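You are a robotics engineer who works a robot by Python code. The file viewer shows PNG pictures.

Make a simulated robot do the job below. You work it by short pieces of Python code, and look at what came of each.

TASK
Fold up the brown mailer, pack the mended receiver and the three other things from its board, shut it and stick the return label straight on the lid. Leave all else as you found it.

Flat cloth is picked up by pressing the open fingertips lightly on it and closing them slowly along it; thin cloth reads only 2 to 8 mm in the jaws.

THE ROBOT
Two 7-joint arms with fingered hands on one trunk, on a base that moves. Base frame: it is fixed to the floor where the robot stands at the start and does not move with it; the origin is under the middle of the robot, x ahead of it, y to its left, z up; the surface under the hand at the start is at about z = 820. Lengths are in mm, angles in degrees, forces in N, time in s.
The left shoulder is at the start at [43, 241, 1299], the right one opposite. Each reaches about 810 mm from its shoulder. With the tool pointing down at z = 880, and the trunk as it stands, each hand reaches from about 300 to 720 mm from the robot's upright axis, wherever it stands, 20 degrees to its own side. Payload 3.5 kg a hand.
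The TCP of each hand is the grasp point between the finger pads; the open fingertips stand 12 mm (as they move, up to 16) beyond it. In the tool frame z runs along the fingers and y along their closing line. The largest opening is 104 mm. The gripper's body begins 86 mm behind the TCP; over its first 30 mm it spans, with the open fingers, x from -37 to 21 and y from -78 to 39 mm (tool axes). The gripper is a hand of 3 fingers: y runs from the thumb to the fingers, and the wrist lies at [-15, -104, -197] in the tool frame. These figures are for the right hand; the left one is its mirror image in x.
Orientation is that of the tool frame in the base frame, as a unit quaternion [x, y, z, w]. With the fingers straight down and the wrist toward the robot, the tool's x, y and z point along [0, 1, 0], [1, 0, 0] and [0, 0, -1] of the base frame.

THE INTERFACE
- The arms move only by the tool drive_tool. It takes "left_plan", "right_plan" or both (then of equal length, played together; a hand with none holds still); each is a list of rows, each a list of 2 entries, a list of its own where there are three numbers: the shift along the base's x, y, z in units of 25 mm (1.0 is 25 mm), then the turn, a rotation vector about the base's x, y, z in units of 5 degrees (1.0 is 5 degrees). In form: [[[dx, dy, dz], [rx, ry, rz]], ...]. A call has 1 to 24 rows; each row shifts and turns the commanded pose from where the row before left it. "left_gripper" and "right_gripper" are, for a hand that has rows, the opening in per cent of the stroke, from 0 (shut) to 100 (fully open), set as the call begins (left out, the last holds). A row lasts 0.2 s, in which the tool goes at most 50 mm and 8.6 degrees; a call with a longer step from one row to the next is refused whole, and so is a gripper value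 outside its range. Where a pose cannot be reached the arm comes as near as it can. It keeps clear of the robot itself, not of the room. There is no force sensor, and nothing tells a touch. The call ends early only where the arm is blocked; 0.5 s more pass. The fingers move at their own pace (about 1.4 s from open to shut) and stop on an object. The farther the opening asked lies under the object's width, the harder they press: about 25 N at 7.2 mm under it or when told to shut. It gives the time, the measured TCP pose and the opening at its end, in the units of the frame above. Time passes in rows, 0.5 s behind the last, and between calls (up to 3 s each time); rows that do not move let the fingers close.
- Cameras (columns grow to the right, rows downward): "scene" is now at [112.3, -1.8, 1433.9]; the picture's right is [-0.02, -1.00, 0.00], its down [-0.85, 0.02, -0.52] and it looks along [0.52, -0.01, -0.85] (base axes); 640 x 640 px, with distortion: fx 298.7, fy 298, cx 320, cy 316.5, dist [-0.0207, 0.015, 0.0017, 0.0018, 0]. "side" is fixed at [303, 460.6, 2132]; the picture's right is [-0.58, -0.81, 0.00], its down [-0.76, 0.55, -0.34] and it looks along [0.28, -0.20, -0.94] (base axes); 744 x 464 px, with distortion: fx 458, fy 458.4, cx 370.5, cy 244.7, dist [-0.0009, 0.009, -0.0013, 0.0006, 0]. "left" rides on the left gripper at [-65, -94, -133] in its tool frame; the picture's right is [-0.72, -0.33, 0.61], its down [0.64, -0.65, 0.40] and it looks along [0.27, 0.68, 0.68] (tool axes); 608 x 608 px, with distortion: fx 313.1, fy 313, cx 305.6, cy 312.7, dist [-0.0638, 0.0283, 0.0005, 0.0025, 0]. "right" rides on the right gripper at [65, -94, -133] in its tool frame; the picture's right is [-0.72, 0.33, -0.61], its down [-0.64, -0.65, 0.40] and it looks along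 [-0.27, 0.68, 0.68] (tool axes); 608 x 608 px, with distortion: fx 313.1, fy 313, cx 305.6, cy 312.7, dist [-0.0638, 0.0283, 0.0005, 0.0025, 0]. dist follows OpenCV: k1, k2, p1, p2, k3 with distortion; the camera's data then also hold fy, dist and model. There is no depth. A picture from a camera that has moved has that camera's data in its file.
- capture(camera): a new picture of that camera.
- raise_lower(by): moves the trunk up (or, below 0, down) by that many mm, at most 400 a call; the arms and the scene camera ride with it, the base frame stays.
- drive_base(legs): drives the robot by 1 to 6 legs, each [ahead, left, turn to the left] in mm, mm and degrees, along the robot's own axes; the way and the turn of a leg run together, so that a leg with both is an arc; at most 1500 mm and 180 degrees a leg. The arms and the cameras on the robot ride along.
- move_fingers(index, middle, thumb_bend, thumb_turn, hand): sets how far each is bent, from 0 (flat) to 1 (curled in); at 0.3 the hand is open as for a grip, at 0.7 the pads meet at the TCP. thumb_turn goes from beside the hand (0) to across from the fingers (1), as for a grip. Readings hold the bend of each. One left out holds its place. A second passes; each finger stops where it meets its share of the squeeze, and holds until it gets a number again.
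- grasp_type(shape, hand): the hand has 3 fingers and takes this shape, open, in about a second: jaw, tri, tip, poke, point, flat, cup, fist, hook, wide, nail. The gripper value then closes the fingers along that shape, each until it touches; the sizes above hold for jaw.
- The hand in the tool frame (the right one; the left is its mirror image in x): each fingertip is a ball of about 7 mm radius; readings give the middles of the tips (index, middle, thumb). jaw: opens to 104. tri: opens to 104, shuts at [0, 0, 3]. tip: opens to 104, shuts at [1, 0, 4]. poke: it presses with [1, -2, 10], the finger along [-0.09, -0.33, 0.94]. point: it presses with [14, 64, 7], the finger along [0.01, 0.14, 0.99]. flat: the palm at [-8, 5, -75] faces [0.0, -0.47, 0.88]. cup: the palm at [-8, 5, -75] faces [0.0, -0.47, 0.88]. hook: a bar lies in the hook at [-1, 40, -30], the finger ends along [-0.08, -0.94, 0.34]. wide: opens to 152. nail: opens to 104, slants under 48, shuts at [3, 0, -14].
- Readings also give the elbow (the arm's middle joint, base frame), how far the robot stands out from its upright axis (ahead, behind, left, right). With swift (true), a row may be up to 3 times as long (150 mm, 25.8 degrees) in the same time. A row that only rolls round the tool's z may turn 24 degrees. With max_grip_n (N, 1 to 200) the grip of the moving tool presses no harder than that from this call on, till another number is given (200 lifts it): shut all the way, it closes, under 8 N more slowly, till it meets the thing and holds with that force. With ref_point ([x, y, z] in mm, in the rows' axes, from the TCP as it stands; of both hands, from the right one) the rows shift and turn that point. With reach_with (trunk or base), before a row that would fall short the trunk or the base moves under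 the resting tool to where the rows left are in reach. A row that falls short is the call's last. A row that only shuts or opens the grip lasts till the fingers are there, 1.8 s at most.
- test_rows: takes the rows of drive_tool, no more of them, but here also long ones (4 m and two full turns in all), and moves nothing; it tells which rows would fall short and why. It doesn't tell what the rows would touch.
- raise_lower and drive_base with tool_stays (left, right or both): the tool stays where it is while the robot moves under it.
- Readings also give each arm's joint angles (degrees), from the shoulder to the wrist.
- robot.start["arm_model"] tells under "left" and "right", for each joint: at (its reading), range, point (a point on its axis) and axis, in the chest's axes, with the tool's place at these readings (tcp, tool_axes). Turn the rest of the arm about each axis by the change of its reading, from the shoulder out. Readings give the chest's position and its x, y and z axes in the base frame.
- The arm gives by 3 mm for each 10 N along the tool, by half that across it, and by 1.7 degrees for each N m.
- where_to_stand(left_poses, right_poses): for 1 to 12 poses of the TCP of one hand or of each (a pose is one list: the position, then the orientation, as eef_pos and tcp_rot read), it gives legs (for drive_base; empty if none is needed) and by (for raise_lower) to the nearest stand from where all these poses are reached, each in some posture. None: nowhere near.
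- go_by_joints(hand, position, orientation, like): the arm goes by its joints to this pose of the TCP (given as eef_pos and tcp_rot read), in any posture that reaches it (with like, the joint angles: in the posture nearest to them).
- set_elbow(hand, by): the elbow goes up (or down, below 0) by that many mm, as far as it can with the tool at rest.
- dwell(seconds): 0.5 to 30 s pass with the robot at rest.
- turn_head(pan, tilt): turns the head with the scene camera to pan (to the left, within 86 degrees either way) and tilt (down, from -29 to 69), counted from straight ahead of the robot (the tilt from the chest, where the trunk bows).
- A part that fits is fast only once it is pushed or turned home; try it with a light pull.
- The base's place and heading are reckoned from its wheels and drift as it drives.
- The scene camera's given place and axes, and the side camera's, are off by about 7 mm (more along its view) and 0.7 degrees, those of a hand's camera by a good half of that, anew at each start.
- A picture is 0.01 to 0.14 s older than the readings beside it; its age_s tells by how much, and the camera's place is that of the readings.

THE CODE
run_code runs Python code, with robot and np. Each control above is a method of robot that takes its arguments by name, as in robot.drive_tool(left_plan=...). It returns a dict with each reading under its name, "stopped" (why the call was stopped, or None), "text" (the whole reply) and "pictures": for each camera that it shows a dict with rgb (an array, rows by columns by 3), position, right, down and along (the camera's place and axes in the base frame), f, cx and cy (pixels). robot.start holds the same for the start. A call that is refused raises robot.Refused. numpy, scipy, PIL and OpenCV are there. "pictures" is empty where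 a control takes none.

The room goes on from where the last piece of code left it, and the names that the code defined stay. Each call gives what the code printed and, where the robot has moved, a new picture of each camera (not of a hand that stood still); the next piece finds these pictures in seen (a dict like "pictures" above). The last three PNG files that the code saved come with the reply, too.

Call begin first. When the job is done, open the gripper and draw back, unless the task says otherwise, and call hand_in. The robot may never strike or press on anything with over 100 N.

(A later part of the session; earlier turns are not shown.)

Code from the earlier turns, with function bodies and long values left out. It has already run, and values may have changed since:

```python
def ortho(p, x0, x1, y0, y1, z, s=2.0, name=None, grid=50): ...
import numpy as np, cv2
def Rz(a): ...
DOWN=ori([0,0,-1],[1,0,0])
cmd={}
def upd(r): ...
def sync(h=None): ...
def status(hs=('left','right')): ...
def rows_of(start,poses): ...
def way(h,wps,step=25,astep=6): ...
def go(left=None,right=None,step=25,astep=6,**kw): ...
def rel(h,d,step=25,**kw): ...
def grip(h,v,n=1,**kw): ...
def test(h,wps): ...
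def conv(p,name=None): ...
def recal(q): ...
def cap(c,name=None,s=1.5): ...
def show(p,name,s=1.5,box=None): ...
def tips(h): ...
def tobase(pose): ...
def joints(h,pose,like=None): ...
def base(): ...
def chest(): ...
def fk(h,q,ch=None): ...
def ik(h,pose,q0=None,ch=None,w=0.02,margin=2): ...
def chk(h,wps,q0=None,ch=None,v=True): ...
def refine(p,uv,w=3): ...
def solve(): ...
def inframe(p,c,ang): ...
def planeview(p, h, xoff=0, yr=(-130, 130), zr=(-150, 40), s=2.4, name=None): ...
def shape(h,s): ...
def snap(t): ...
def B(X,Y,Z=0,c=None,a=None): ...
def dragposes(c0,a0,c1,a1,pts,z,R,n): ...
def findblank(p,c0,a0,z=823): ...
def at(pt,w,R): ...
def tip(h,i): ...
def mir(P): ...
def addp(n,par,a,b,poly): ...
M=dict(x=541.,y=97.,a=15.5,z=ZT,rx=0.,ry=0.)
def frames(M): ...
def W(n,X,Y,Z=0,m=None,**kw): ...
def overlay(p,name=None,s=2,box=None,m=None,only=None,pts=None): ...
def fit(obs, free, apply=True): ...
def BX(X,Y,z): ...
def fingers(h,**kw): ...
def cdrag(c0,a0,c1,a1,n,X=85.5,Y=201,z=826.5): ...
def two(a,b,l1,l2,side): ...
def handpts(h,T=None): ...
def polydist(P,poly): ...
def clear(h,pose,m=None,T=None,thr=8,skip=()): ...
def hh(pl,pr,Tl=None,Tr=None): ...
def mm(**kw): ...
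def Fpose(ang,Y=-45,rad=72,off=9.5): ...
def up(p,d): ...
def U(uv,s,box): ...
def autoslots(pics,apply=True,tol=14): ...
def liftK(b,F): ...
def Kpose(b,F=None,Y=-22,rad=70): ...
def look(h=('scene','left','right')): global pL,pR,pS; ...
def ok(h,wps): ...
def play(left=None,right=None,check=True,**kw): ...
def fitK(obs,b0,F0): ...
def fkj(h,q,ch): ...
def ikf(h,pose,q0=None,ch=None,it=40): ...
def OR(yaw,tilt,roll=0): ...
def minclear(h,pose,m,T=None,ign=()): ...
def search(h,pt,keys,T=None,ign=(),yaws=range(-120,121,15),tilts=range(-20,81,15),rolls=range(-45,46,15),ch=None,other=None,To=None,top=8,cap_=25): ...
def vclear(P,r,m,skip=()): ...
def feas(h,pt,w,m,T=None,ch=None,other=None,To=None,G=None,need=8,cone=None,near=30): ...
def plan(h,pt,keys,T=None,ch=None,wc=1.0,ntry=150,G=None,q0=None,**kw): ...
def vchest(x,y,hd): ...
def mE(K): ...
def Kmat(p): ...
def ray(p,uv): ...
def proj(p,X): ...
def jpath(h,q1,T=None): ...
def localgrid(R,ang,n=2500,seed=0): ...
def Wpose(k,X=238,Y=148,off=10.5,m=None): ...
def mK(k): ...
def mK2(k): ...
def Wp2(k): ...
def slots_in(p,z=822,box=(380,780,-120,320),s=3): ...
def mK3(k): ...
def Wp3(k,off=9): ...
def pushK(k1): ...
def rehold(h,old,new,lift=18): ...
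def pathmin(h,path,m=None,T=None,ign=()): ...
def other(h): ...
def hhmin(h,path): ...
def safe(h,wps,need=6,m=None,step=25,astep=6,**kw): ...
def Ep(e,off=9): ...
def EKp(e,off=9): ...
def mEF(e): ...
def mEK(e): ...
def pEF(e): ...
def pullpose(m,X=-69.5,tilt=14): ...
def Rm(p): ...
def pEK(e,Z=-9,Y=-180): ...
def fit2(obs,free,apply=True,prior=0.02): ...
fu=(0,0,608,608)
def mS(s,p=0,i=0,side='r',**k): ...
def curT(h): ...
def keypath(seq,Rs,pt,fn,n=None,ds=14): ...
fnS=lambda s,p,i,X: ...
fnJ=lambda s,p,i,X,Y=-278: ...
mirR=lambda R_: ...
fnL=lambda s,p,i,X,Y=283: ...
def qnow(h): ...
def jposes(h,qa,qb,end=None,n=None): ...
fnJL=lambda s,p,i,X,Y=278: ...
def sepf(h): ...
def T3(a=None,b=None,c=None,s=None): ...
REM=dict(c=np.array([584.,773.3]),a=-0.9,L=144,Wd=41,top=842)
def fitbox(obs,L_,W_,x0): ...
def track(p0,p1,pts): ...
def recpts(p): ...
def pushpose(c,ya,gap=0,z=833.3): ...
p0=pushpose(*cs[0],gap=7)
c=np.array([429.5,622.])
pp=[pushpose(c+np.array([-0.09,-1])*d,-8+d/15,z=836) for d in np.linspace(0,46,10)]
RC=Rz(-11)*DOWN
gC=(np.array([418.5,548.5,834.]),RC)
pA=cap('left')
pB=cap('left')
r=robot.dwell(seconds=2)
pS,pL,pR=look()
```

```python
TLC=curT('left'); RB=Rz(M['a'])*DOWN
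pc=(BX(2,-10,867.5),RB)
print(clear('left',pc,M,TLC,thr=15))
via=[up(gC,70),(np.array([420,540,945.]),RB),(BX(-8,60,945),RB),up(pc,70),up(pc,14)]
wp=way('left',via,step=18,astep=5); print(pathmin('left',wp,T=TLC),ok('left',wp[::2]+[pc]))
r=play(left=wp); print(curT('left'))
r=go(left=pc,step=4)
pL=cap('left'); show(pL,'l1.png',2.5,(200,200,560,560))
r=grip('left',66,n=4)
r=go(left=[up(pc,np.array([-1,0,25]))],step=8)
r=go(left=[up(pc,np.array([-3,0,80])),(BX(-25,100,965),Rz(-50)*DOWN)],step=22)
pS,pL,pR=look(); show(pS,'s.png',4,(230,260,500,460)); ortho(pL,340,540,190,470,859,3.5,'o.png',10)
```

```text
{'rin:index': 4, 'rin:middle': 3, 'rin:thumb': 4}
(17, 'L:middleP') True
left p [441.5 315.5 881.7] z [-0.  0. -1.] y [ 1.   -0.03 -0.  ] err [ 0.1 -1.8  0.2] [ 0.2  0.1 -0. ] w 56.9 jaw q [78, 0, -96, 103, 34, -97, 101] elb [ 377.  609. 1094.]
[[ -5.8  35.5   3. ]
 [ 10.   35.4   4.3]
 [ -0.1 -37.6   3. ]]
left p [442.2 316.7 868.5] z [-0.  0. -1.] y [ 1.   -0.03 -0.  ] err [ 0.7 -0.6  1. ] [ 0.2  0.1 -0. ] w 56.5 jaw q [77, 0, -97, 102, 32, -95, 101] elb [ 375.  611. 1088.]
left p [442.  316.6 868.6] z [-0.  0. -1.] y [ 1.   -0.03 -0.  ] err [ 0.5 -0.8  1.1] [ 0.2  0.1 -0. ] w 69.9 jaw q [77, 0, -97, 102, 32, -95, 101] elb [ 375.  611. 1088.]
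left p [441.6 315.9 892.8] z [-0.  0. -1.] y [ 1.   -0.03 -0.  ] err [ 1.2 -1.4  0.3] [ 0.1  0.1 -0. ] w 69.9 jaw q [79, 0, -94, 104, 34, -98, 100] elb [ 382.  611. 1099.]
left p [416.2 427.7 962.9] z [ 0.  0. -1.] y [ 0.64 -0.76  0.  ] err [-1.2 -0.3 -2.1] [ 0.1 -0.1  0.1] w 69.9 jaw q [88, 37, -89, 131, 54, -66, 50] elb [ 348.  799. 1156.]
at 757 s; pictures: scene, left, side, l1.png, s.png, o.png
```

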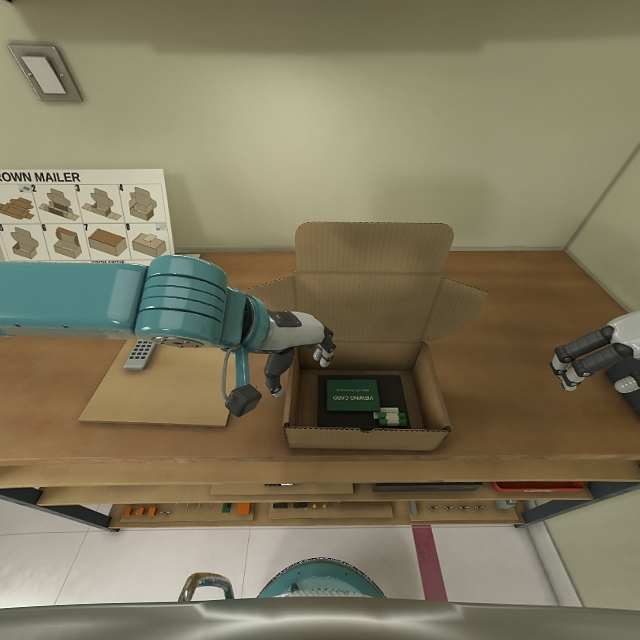

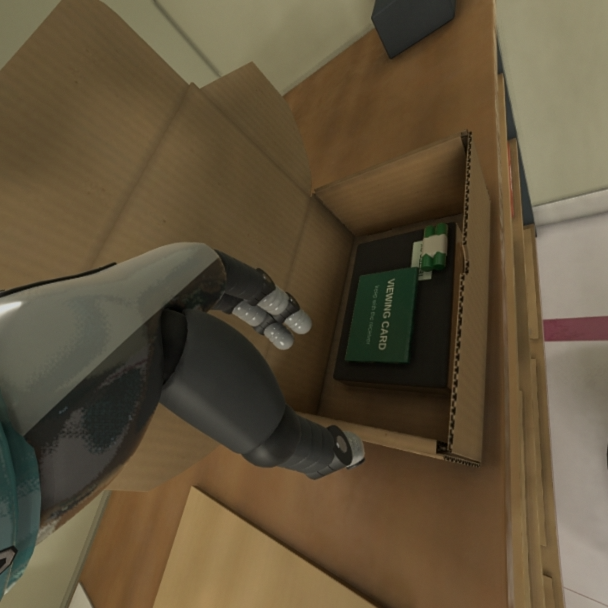

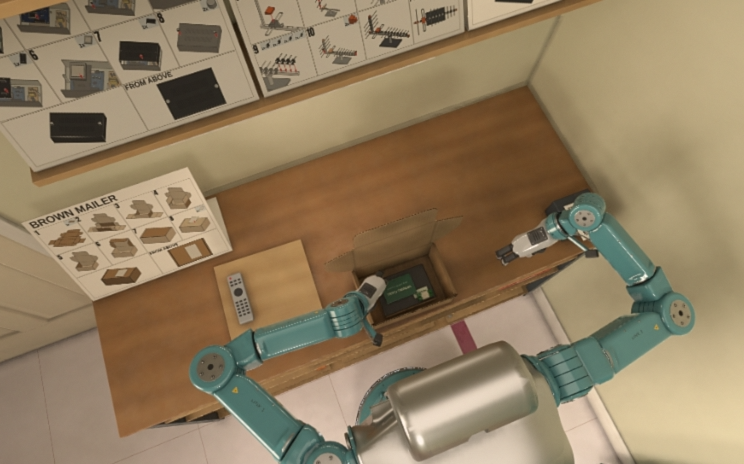

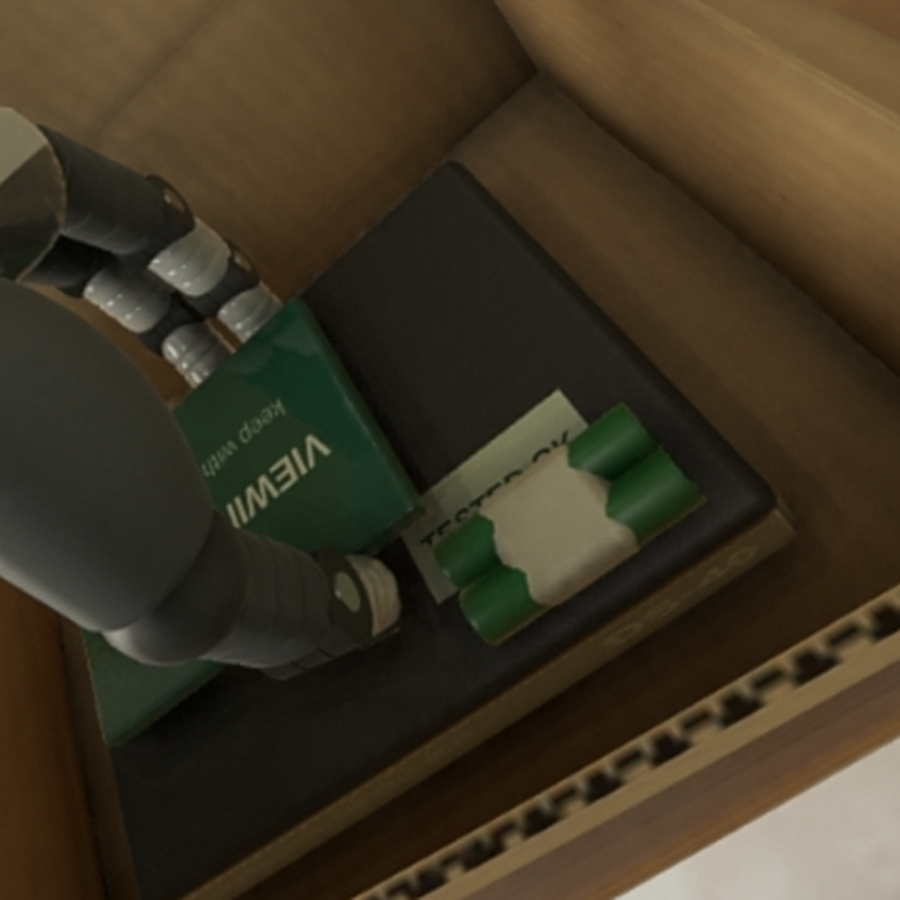

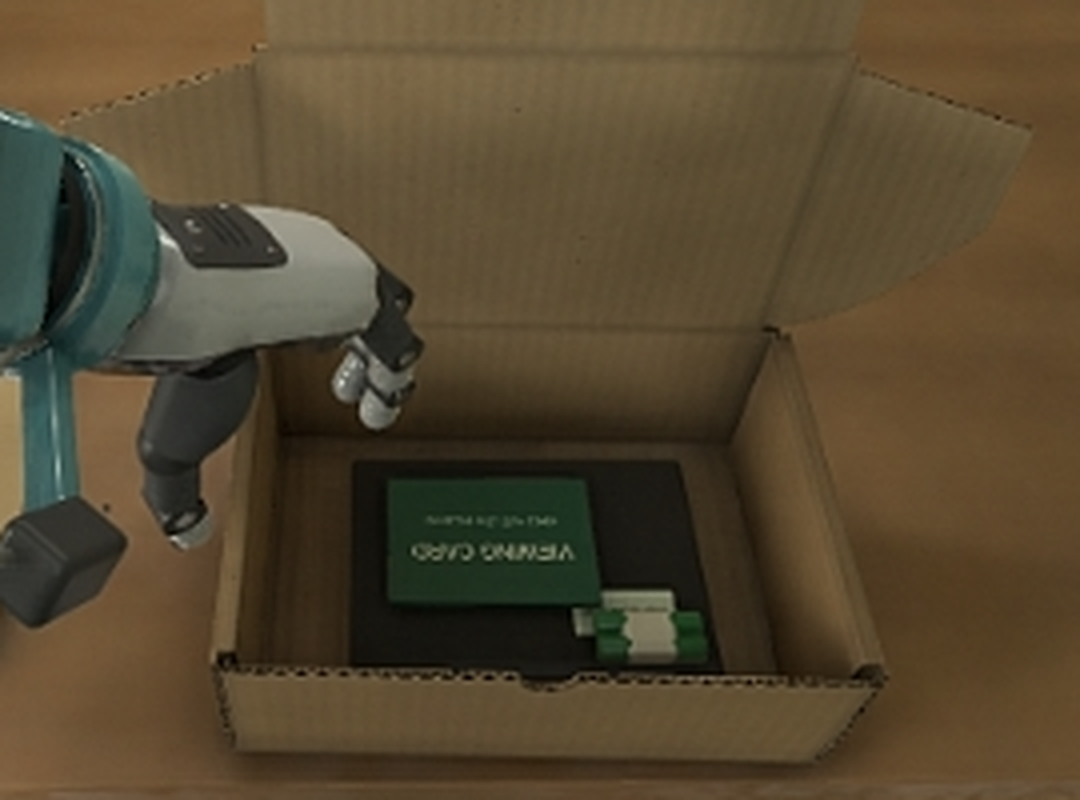

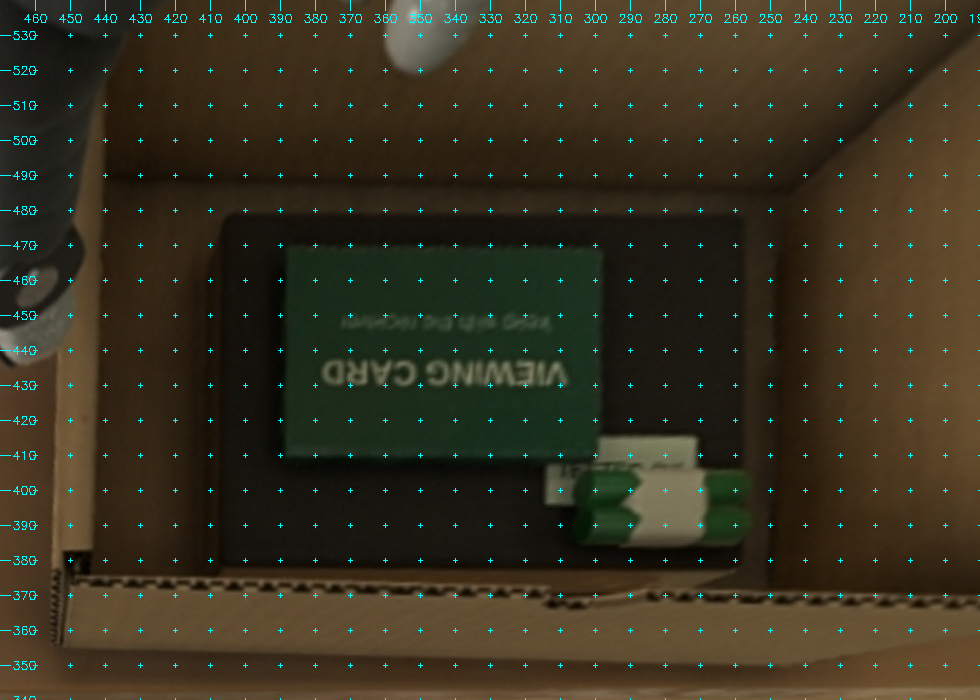

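```python
r=go(left=(np.array([440,600,965.]),Rz(-70)*DOWN),step=30,lg=56)
r=robot.drive_base(legs=[[0,45,0]]); upd(r); sync(); print(r['stopped'],base())
RR=Rz(REM['a']-90)*DOWN; gR=(np.r_[REM['c']+np.array([-2,0]),840.],RR)
print(ok('left',[up(gR,90),gR])); _=chk('left',[up(gR,90),gR])
r=safe('left',[up(gR,90),up(gR,35)],need=5,step=30)
pS,pL,pR=look(); ortho(pL,490,690,700,850,842,5,'o.png',10); print(tips('left')); overlay(pS,'s.png',4,(250,210,530,460))
```

```text
left p [438.2 598.8 963.8] z [ 0.   -0.01 -1.  ] y [ 0.34 -0.94  0.01] err [-1.8 -1.2 -1.2] [-0.3 -0.1 -0.3] w 58.1 jaw q [91, 69, -90, 122, 98, -51, -22] elb [ 231.  911. 1181.]
None [ 26.49703209 443.65717315   0.1       ]
True
left [584. 773. 930.] ep 0 er 0 [85, 46, -79, 53, 119, -84, -87] elb [ 322.  882. 1149.] wr [ 601.  877. 1127.]
left [584. 773. 840.] ep 0 er 0 [76, 40, -79, 42, 119, -79, -98] elb [ 331.  856. 1109.] wr [ 601.  877. 1037.]
left p [584.4 773.1 875.5] z [ 0.  0. -1.] y [-0.02 -1.   -0.  ] err [ 0.4 -0.2  0.5] [ 0.  -0.2 -0.3] w 58.1 jaw q [82, 43, -84, 48, 122, -79, -94] elb [ 327.  870. 1135.]
[[577.28223827 737.56474825 871.05592557]
 [594.26563363 736.52070441 870.82299974]
 [584.85743735 810.62550876 872.61849795]]
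at 762 s; pictures: scene, right, left, side, o.png, s.png
```

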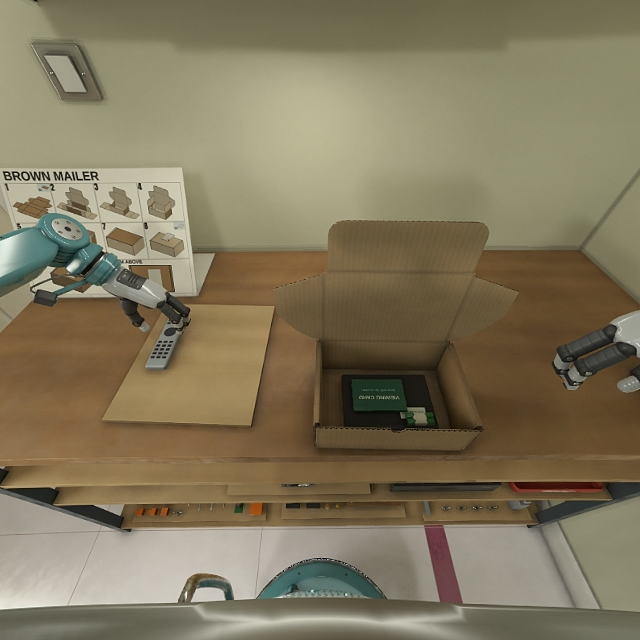

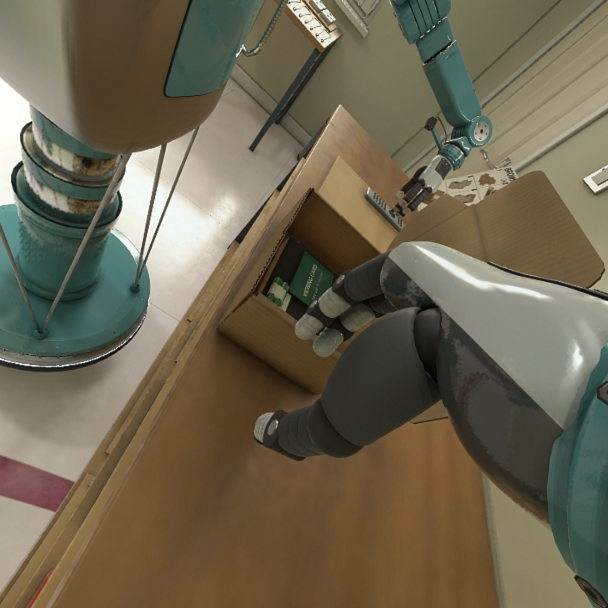

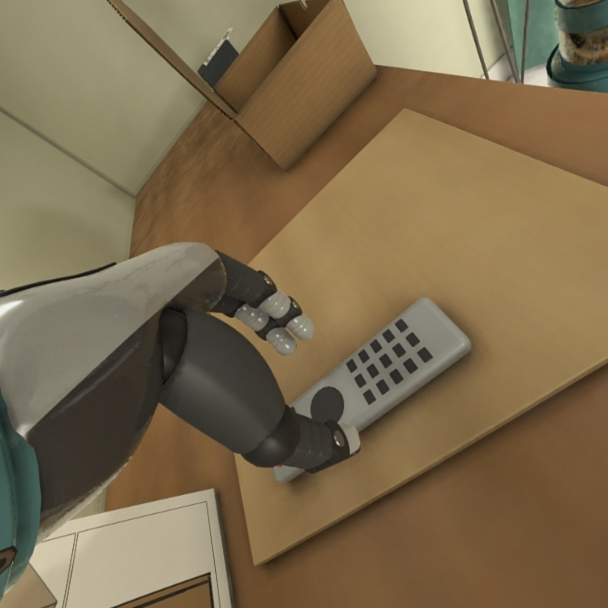

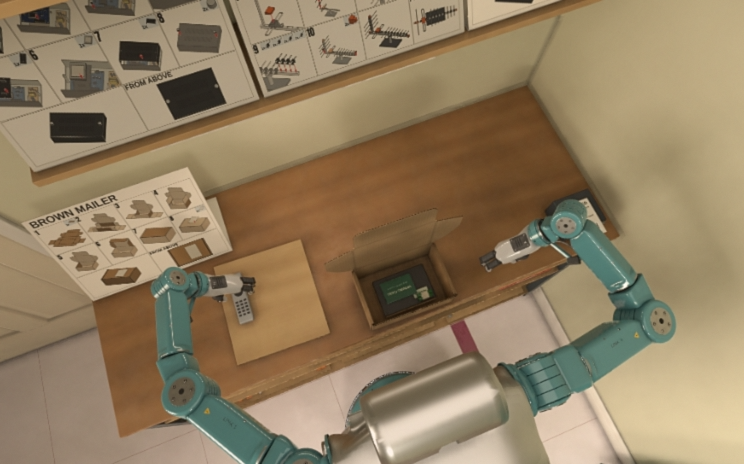

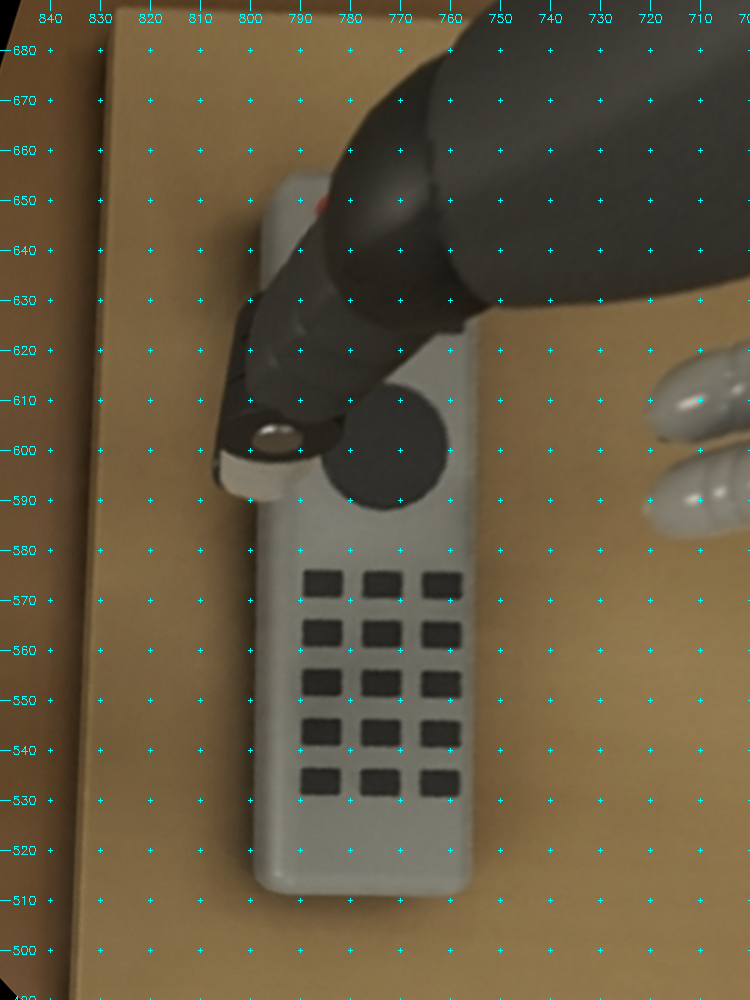

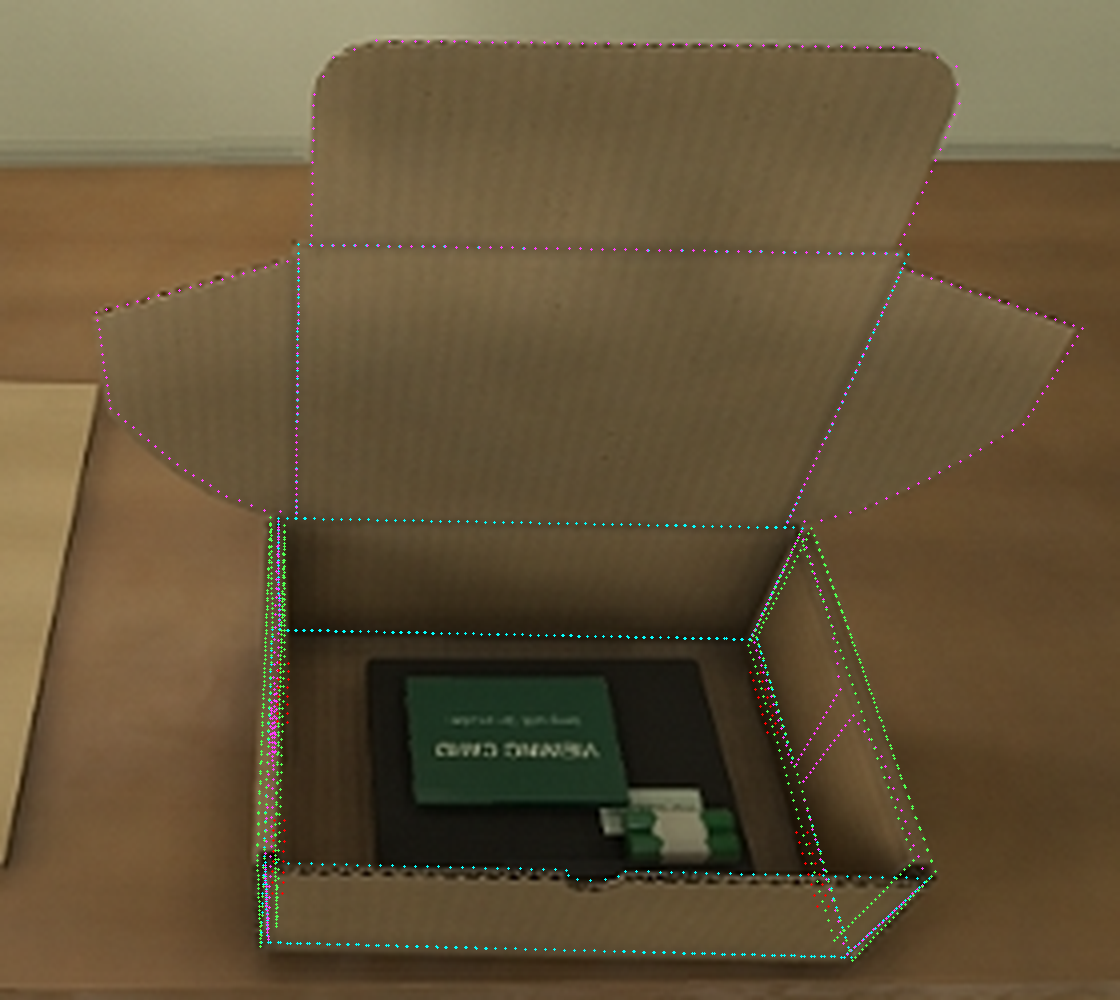

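```python
gR=(np.array([582.,774.,839.]),RR)
r=go(left=[up(gR,14),gR],step=5); print(tips('left'))
r=grip('left',0,n=7,max_grip_n=14); r=robot.dwell(seconds=1.5); upd(r); print(curT('left'),r['left_grip_width'],tips('left'))
pA=cap('left')
r=go(left=up(gR,20),step=4)
pB=cap('left'); r=robot.dwell(seconds=2); upd(r)
pS,pL,pR=look(); show(pL,'l.png',3,(220,240,520,510)); print(curT('left'),r['left_grip_width'])
kp=[(385,325),(405,350),(360,340)]
print(track(pA,pB,kp),track(pB,pL,kp))
```

```text
left p [581.9 772.8 840.9] z [ 0.01 -0.   -1.  ] y [-0.02 -1.    0.  ] err [-0.1 -1.2  1.9] [-0.2 -0.4 -0. ] w 57.7 jaw q [78, 41, -83, 43, 122, -77, -99] elb [ 333.  861. 1113.]
[[574.94412717 737.20927241 836.57269281]
 [592.73826618 736.92581348 837.18772761]
 [582.20758848 810.30672199 837.87844727]]
left p [581.4 772.7 840.3] z [ 0. -0. -1.] y [-0.02 -1.    0.  ] err [-0.6 -1.3  1.3] [-0.1 -0.2 -0.1] w 37.0 jaw q [78, 41, -82, 43, 122, -77, -98] elb [ 327.  857. 1112.]
[[ -6.6  23.5   3.8]
 [ 11.3  24.6   3.6]
 [  0.1 -28.9   3. ]] 35.7 [[575.8189836  748.53551244 837.20652321]
 [593.69489655 747.10903276 837.48381739]
 [583.4719481  800.80555338 837.95815817]]
left p [582.3 773.3 858.5] z [ 0.01  0.   -1.  ] y [-0.02 -1.   -0.  ] err [ 0.3 -0.7 -0.5] [ 0.3 -0.3 -0.1] w 35.4 jaw q [79, 43, -82, 47, 121, -78, -96] elb [ 325.  868. 1123.]
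[[ -6.7  23.5   4. ]
 [ 10.6  23.    3.8]
 [ -1.2 -28.7   2.5]] 35.7
[[0.2, 0.0], [-21.5, 18.3], [0.2, 0.0]] [[-0.4, -1.9], [-2.1, -0.5], [-0.4, -2.0]]
at 771 s; pictures: scene, left, side, l.png
```

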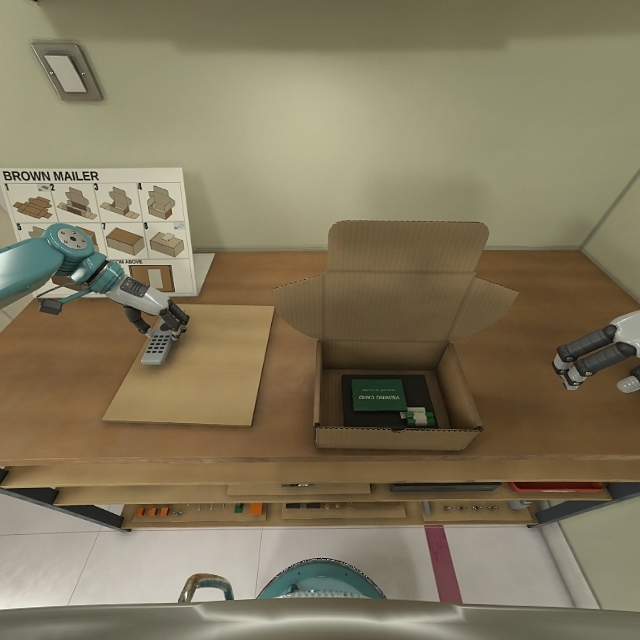

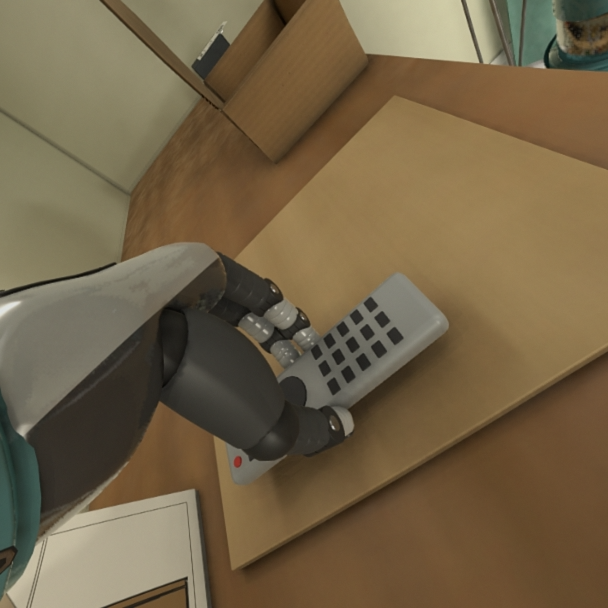

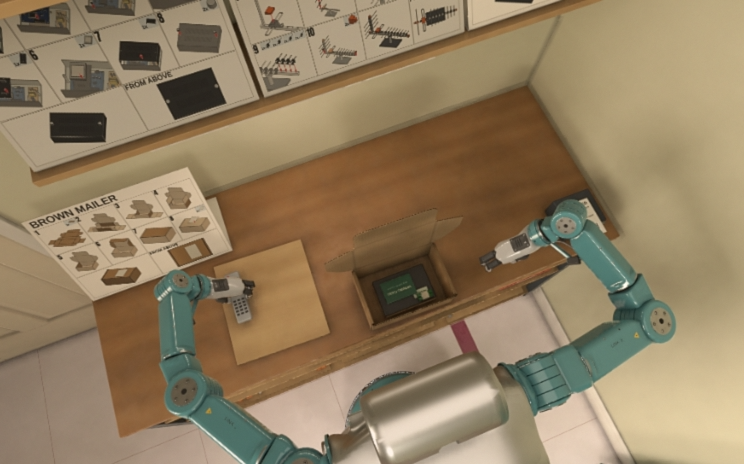

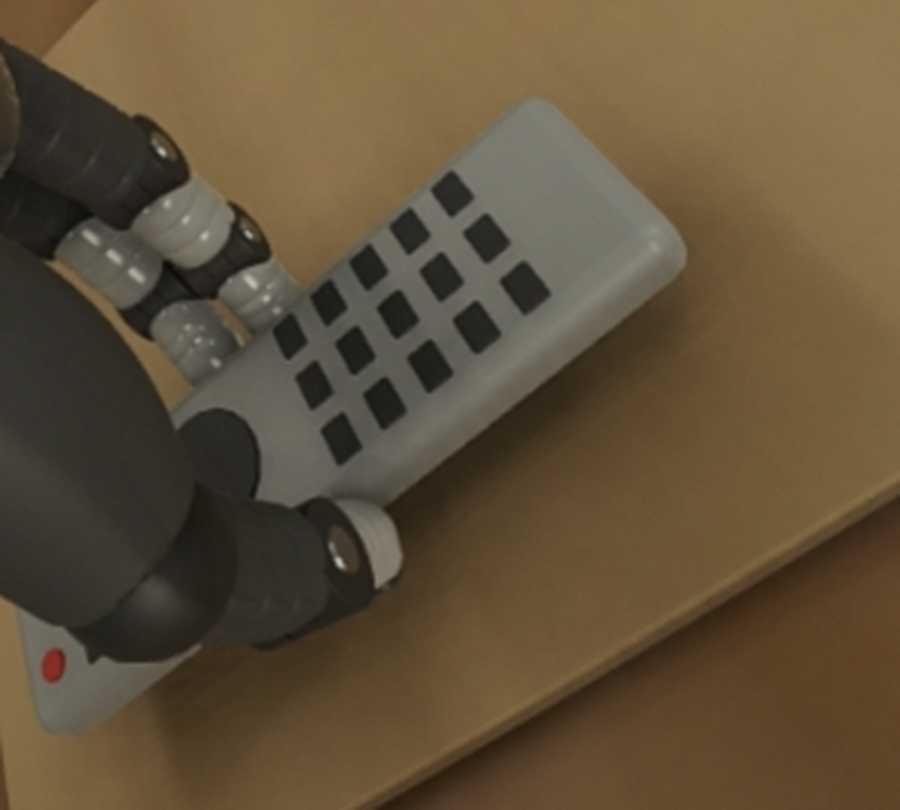

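```python
TLR=curT('left'); RB=Rz(M['a'])*DOWN
pr=(BX(3,8,874),RB)
print(clear('left',pr,M,TLR,thr=15))
via=[up(gR,50),(np.array([500,700,930.]),Rz(-75)*DOWN),(np.array([430,590,950.]),Rz(-35)*DOWN),(BX(-12,130,950),Rz(-6)*DOWN),up(pr,74),up(pr,14)]
wp=way('left',via,step=20,astep=5); print(pathmin('left',wp,T=TLR,ign=('recv',)),ok('left',wp[::2]+[pr]))
r=play(left=wp); print(curT('left'))
pB=cap('left'); show(pB,'l0.png',1.5)
r=go(left=pr,step=4)
pL=cap('left'); show(pL,'l1.png',2.5,(200,200,560,560))
```

```text
{'rin:index': 10, 'rin:middle': 10, 'rin:thumb': 12}
(20, 'recv:index') True
left p [444.1 333.  887.8] z [-0. -0. -1.] y [ 1.   -0.03 -0.  ] err [ 1.1 -2.2 -0.2] [-0.1  0.2  0. ] w 35.0 jaw q [79, -5, -95, 97, 35, -96, 100] elb [ 376.  628. 1098.]
[[ -6.7  23.5   4. ]
 [ 10.6  23.    3.8]
 [ -0.1 -28.6   3.1]]
left p [443.1 333.4 874.5] z [-0. -0. -1.] y [ 1.   -0.02 -0.  ] err [ 0.1 -1.9  0.5] [-0.1  0.2  0.1] w 35.0 jaw q [75, -5, -94, 96, 30, -97, 98] elb [ 372.  627. 1078.]
at 780 s; pictures: scene, left, side, l0.png, l1.png
```

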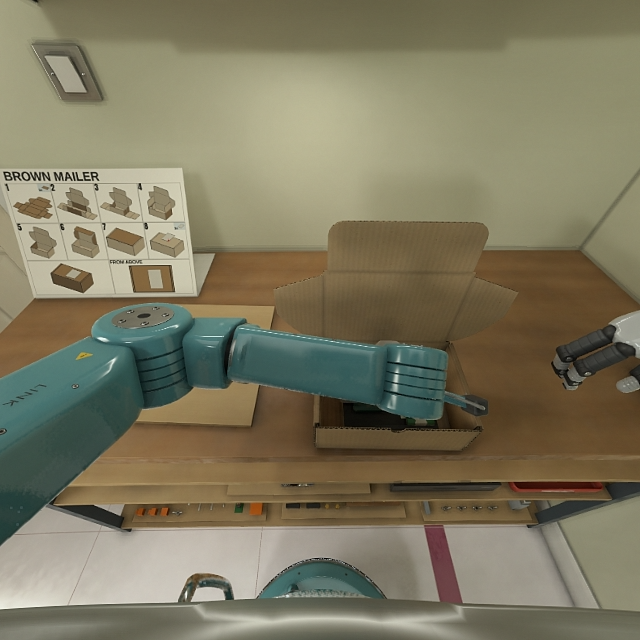

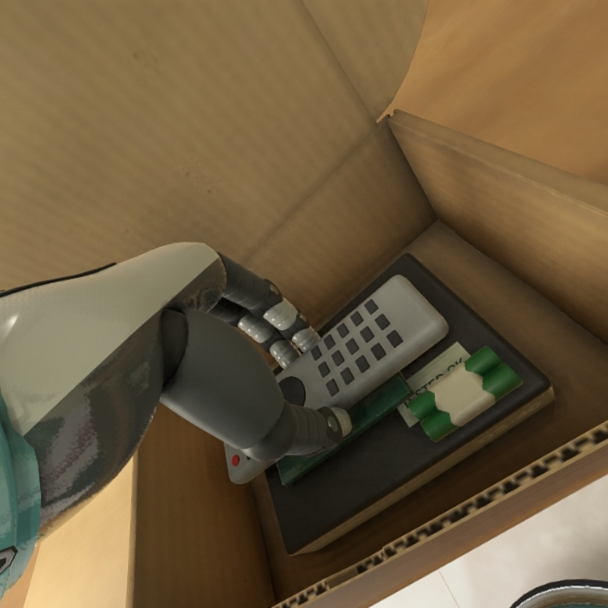

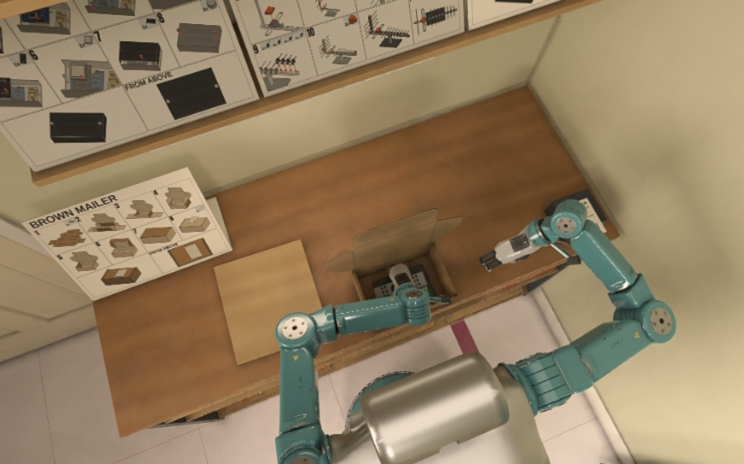

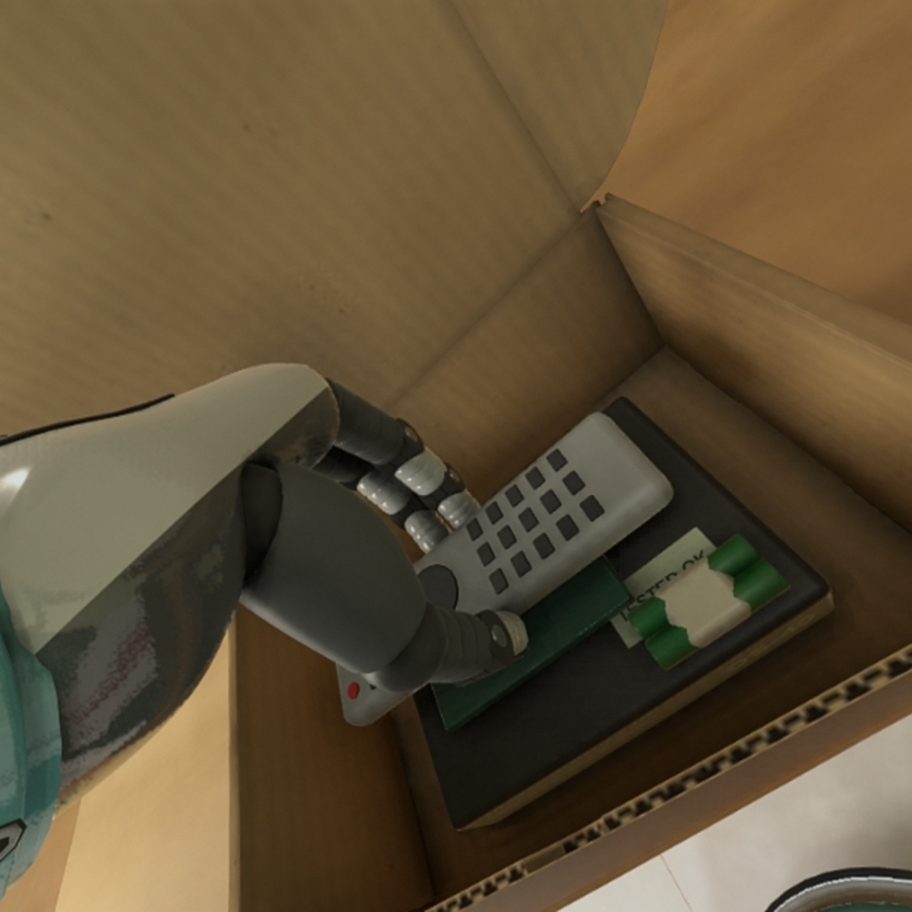

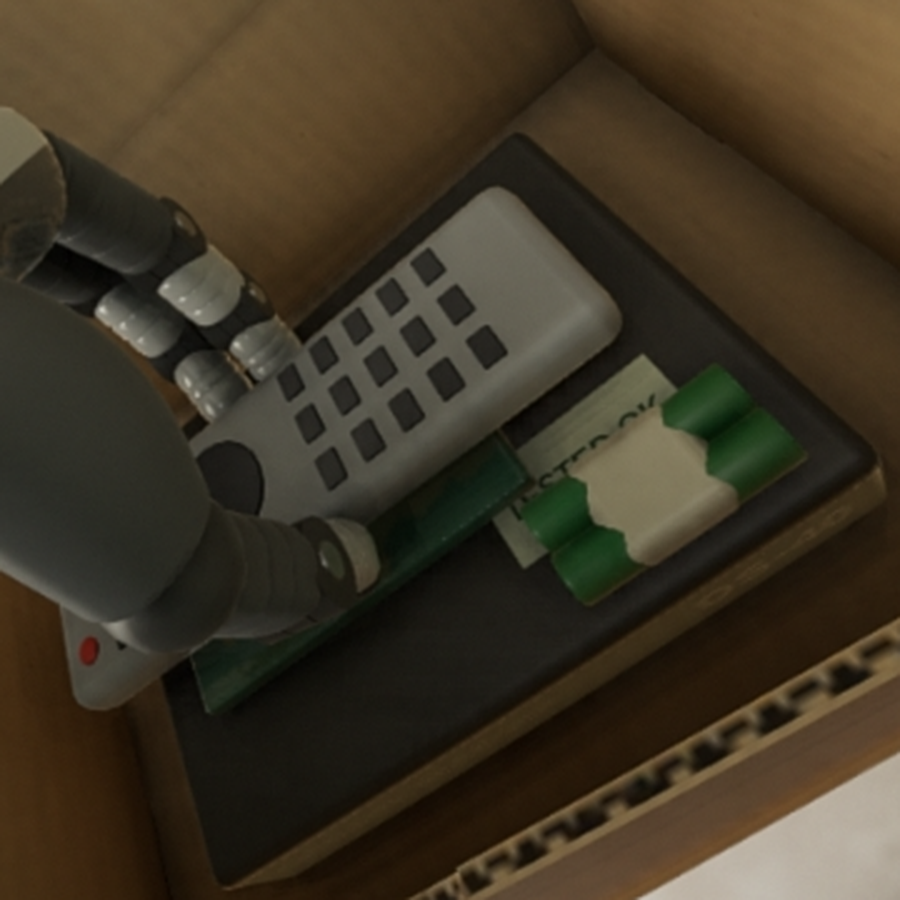

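```python
status(); print(base()); print(M)
import inspect
print(pr)
```

```text
left p [443.1 333.4 874.5] z [-0. -0. -1.] y [ 1.   -0.02 -0.  ] err [ 0.1 -1.9  0.5] [-0.1  0.2  0.1] w 35.0 jaw q [75, -5, -94, 96, 30, -97, 98] elb [ 372.  627. 1078.]
right p [ 374.9   92.8 1007.8] z [ 0.    0.02 -1.  ] y [0.12 0.99 0.02] err [-1.3 -1.5 -1.8] [ 0.1  0.  -0.1] w 52.0 jaw q [5, 76, 15, 116, 115, -87, -57] elb [ 122.  -92. 1126.]
[ 26.54605813 443.87533925   0.1       ]
{'x': np.float64(439.7465550917897), 'y': np.float64(327.35685327312166), 'a': np.float64(-1.5105549162723546), 'z': 821.5, 'rx': 0, 'ry': 0, 'F': np.float64(87.43206784277159), 'K': 88.5, 'L': 0, 'T': -2, 'eFl': 90, 'eKl': 90, 'Sl': 90, 'Pl': 90, 'Il': 90, 'Wl': 0, 'eFr': 90, 'eKr': 90, 'Sr': 90, 'Pr': 90, 'Ir': 90, 'Wr': 0.0}
(array([442.95640137, 335.27498985, 874.        ]), Rotation.from_matrix(array([[ 0.0263611 ,  0.99965249,  0.        ],
                            [ 0.99965249, -0.0263611 ,  0.        ],
                            [ 0.        ,  0.        , -1.        ]])))
at 780 s; pictures: none, as the robot has not moved
```

```python
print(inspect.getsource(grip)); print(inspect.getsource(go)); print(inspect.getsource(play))
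r=grip('left',50,n=4)
status()
p0=cmd['left']
way('left',[up(p0,np.array([-3,0,30.])),up(p0,np.array([-10,0,85.]))],step=15) if False else None
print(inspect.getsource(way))
```

```text
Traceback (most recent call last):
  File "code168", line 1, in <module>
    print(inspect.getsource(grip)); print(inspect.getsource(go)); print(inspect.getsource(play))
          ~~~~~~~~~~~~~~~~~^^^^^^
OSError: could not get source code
at 780 s; pictures: none, as the robot has not moved
```

```python
r=grip('left',52,n=5)
status()
print(curT('left'))
pS,pL,pR=look()
show(pL,'L.png',1,fu)
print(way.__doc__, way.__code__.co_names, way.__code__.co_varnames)
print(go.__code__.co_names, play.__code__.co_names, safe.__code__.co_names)
```

```text
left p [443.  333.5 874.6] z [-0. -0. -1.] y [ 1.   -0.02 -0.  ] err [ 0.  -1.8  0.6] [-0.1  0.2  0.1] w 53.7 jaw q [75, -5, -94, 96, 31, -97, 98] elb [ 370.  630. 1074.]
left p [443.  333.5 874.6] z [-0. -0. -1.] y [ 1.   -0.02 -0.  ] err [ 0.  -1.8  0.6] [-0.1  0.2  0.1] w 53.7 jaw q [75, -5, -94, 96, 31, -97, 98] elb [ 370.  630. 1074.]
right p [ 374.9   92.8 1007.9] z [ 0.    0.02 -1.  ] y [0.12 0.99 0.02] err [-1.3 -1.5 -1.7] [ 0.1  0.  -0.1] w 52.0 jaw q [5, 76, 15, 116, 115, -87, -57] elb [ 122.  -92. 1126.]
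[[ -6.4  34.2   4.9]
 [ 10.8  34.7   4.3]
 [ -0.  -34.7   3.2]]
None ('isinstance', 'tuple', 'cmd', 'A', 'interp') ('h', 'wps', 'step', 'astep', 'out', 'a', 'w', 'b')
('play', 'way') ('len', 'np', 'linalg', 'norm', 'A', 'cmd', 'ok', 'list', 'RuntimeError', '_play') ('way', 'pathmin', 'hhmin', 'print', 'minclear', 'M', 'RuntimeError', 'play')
at 782 s; pictures: scene, left, side, L.png
```

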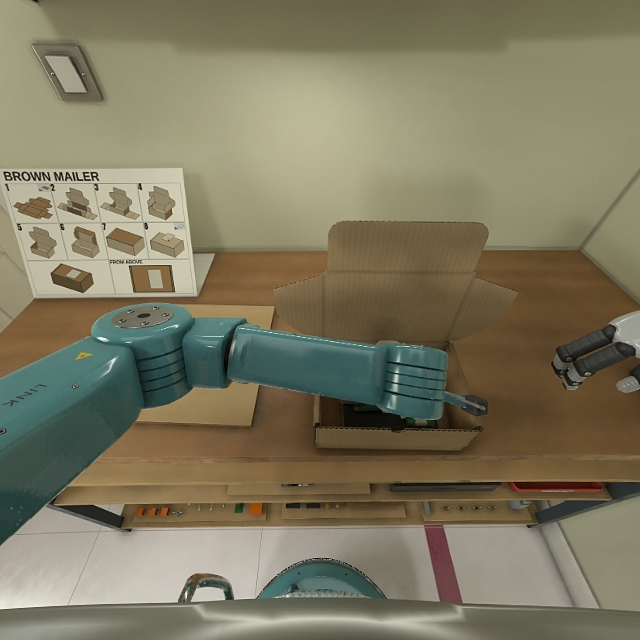

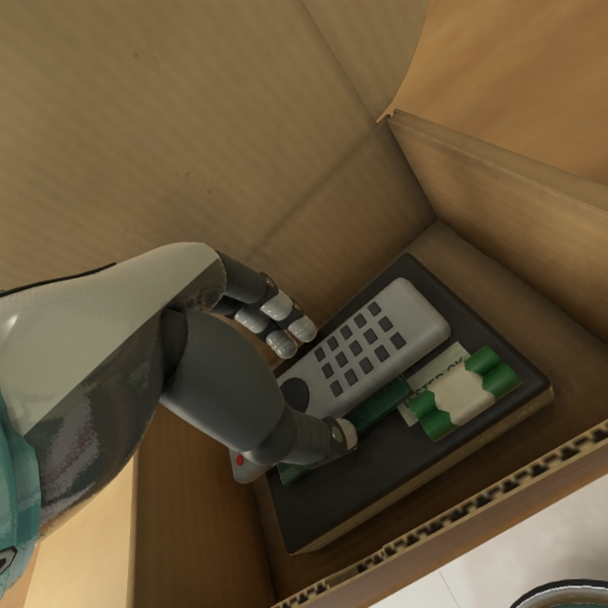

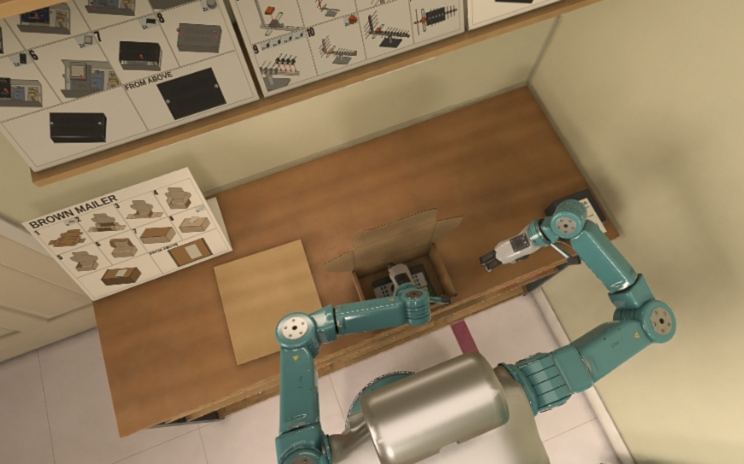

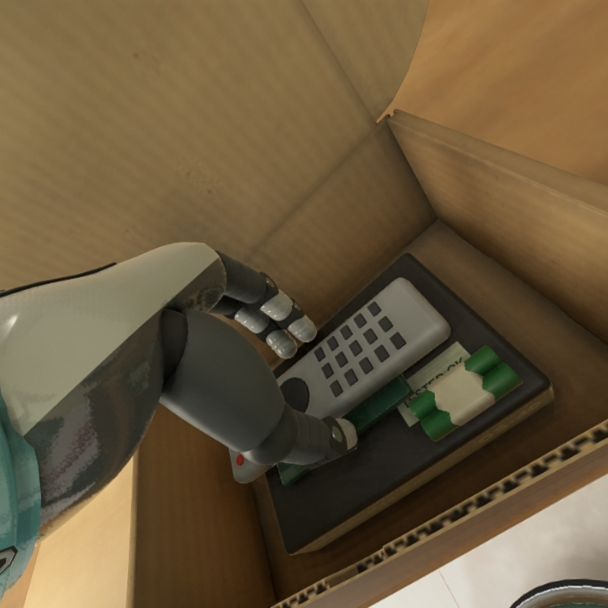

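```python
p0=cmd['left']
w=[up(p0,np.array([-2,0,30.])),up(p0,np.array([-10,0,85.]))]
print(ok('left',w))
go(left=w,step=15)
status()
w=[(BX(-30,60,985),Rz(-25)*DOWN),(BX(-35,130,985),Rz(-50)*DOWN)]
print(ok('left',w))
print(pathmin('left',way('left',w)))
```

```text
True
left p [431.8 333.2 957.6] z [-0. -0. -1.] y [ 1.   -0.02 -0.  ] err [-1.2 -2.1 -1.4] [-0.2  0.1  0.1] w 53.7 jaw q [87, -6, -89, 103, 44, -103, 101] elb [ 389.  624. 1141.]
left p [431.8 333.2 957.6] z [-0. -0. -1.] y [ 1.   -0.02 -0.  ] err [-1.2 -2.1 -1.4] [-0.2  0.1  0.1] w 53.7 jaw q [87, -6, -89, 103, 44, -103, 101] elb [ 389.  624. 1141.]
right p [ 374.8   92.8 1007.9] z [ 0.    0.02 -1.  ] y [0.12 0.99 0.02] err [-1.4 -1.6 -1.7] [ 0.1  0.  -0.1] w 52.0 jaw q [5, 76, 15, 116, 115, -87, -57] elb [ 119.  -92. 1129.]
True
(33, 'L:middleP')
at 784 s; pictures: scene, left, side
```

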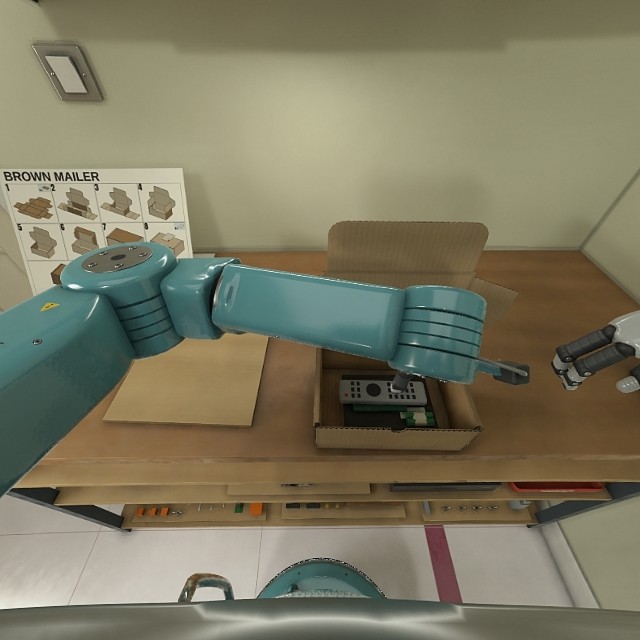

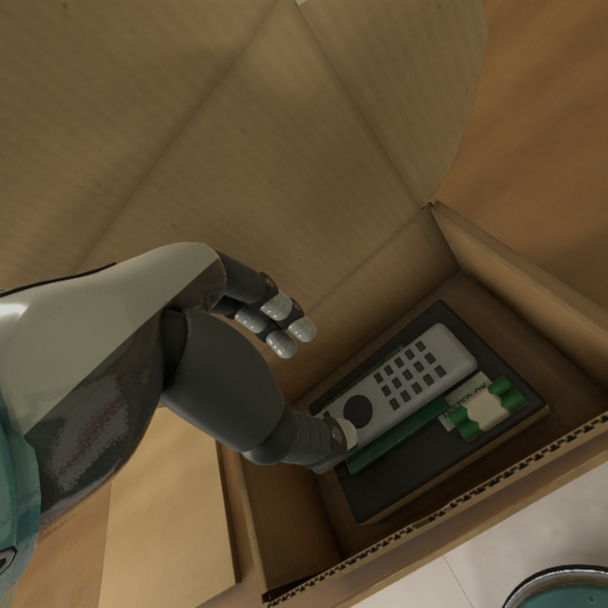

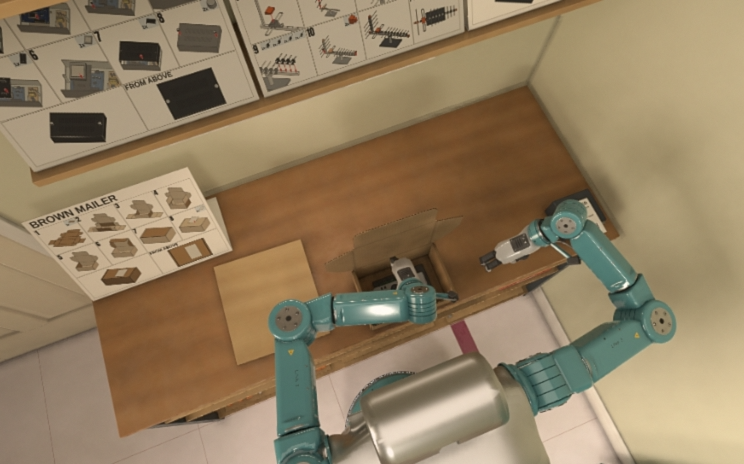

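```python
go(left=w,step=25)
w2=[(BX(-35,230,990),Rz(-70)*DOWN)]
print(ok('left',w2))
go(left=w2)
status()
pS,pL,pR=look()
show(pS,'S1.png',4,(0,160,200,300))
overlay(pS,'S2.png',3,(250,200,550,470))
show(pL,'L.png',1,fu)
```

```text
left p [408.9 455.2 985. ] z [ 0.01  0.   -1.  ] y [ 0.64 -0.77  0.  ] err [ 0.7 -3.1 -0. ] [ 0.1 -0.4 -0.1] w 53.7 jaw q [90, 33, -85, 132, 57, -70, 52] elb [ 362.  826. 1162.]
True
left p [413.7 554.6 989.9] z [ 0.  0. -1.] y [ 0.34 -0.94 -0.  ] err [ 2.9 -3.6 -0.1] [ 0.2 -0.2 -0.1] w 53.7 jaw q [91, 56, -84, 130, 84, -56, 4] elb [ 288.  918. 1177.]
left p [413.7 554.6 989.9] z [ 0.  0. -1.] y [ 0.34 -0.94 -0.  ] err [ 2.9 -3.6 -0.1] [ 0.2 -0.2 -0.1] w 53.7 jaw q [91, 56, -84, 130, 84, -56, 4] elb [ 288.  918. 1177.]
right p [ 374.9   92.8 1007.8] z [ 0.    0.02 -1.  ] y [0.12 0.99 0.02] err [-1.3 -1.5 -1.8] [ 0.1  0.  -0.1] w 52.0 jaw q [5, 76, 15, 116, 115, -87, -57] elb [ 120.  -92. 1123.]
at 788 s; pictures: scene, left, side, S1.png, S2.png, L.png
```

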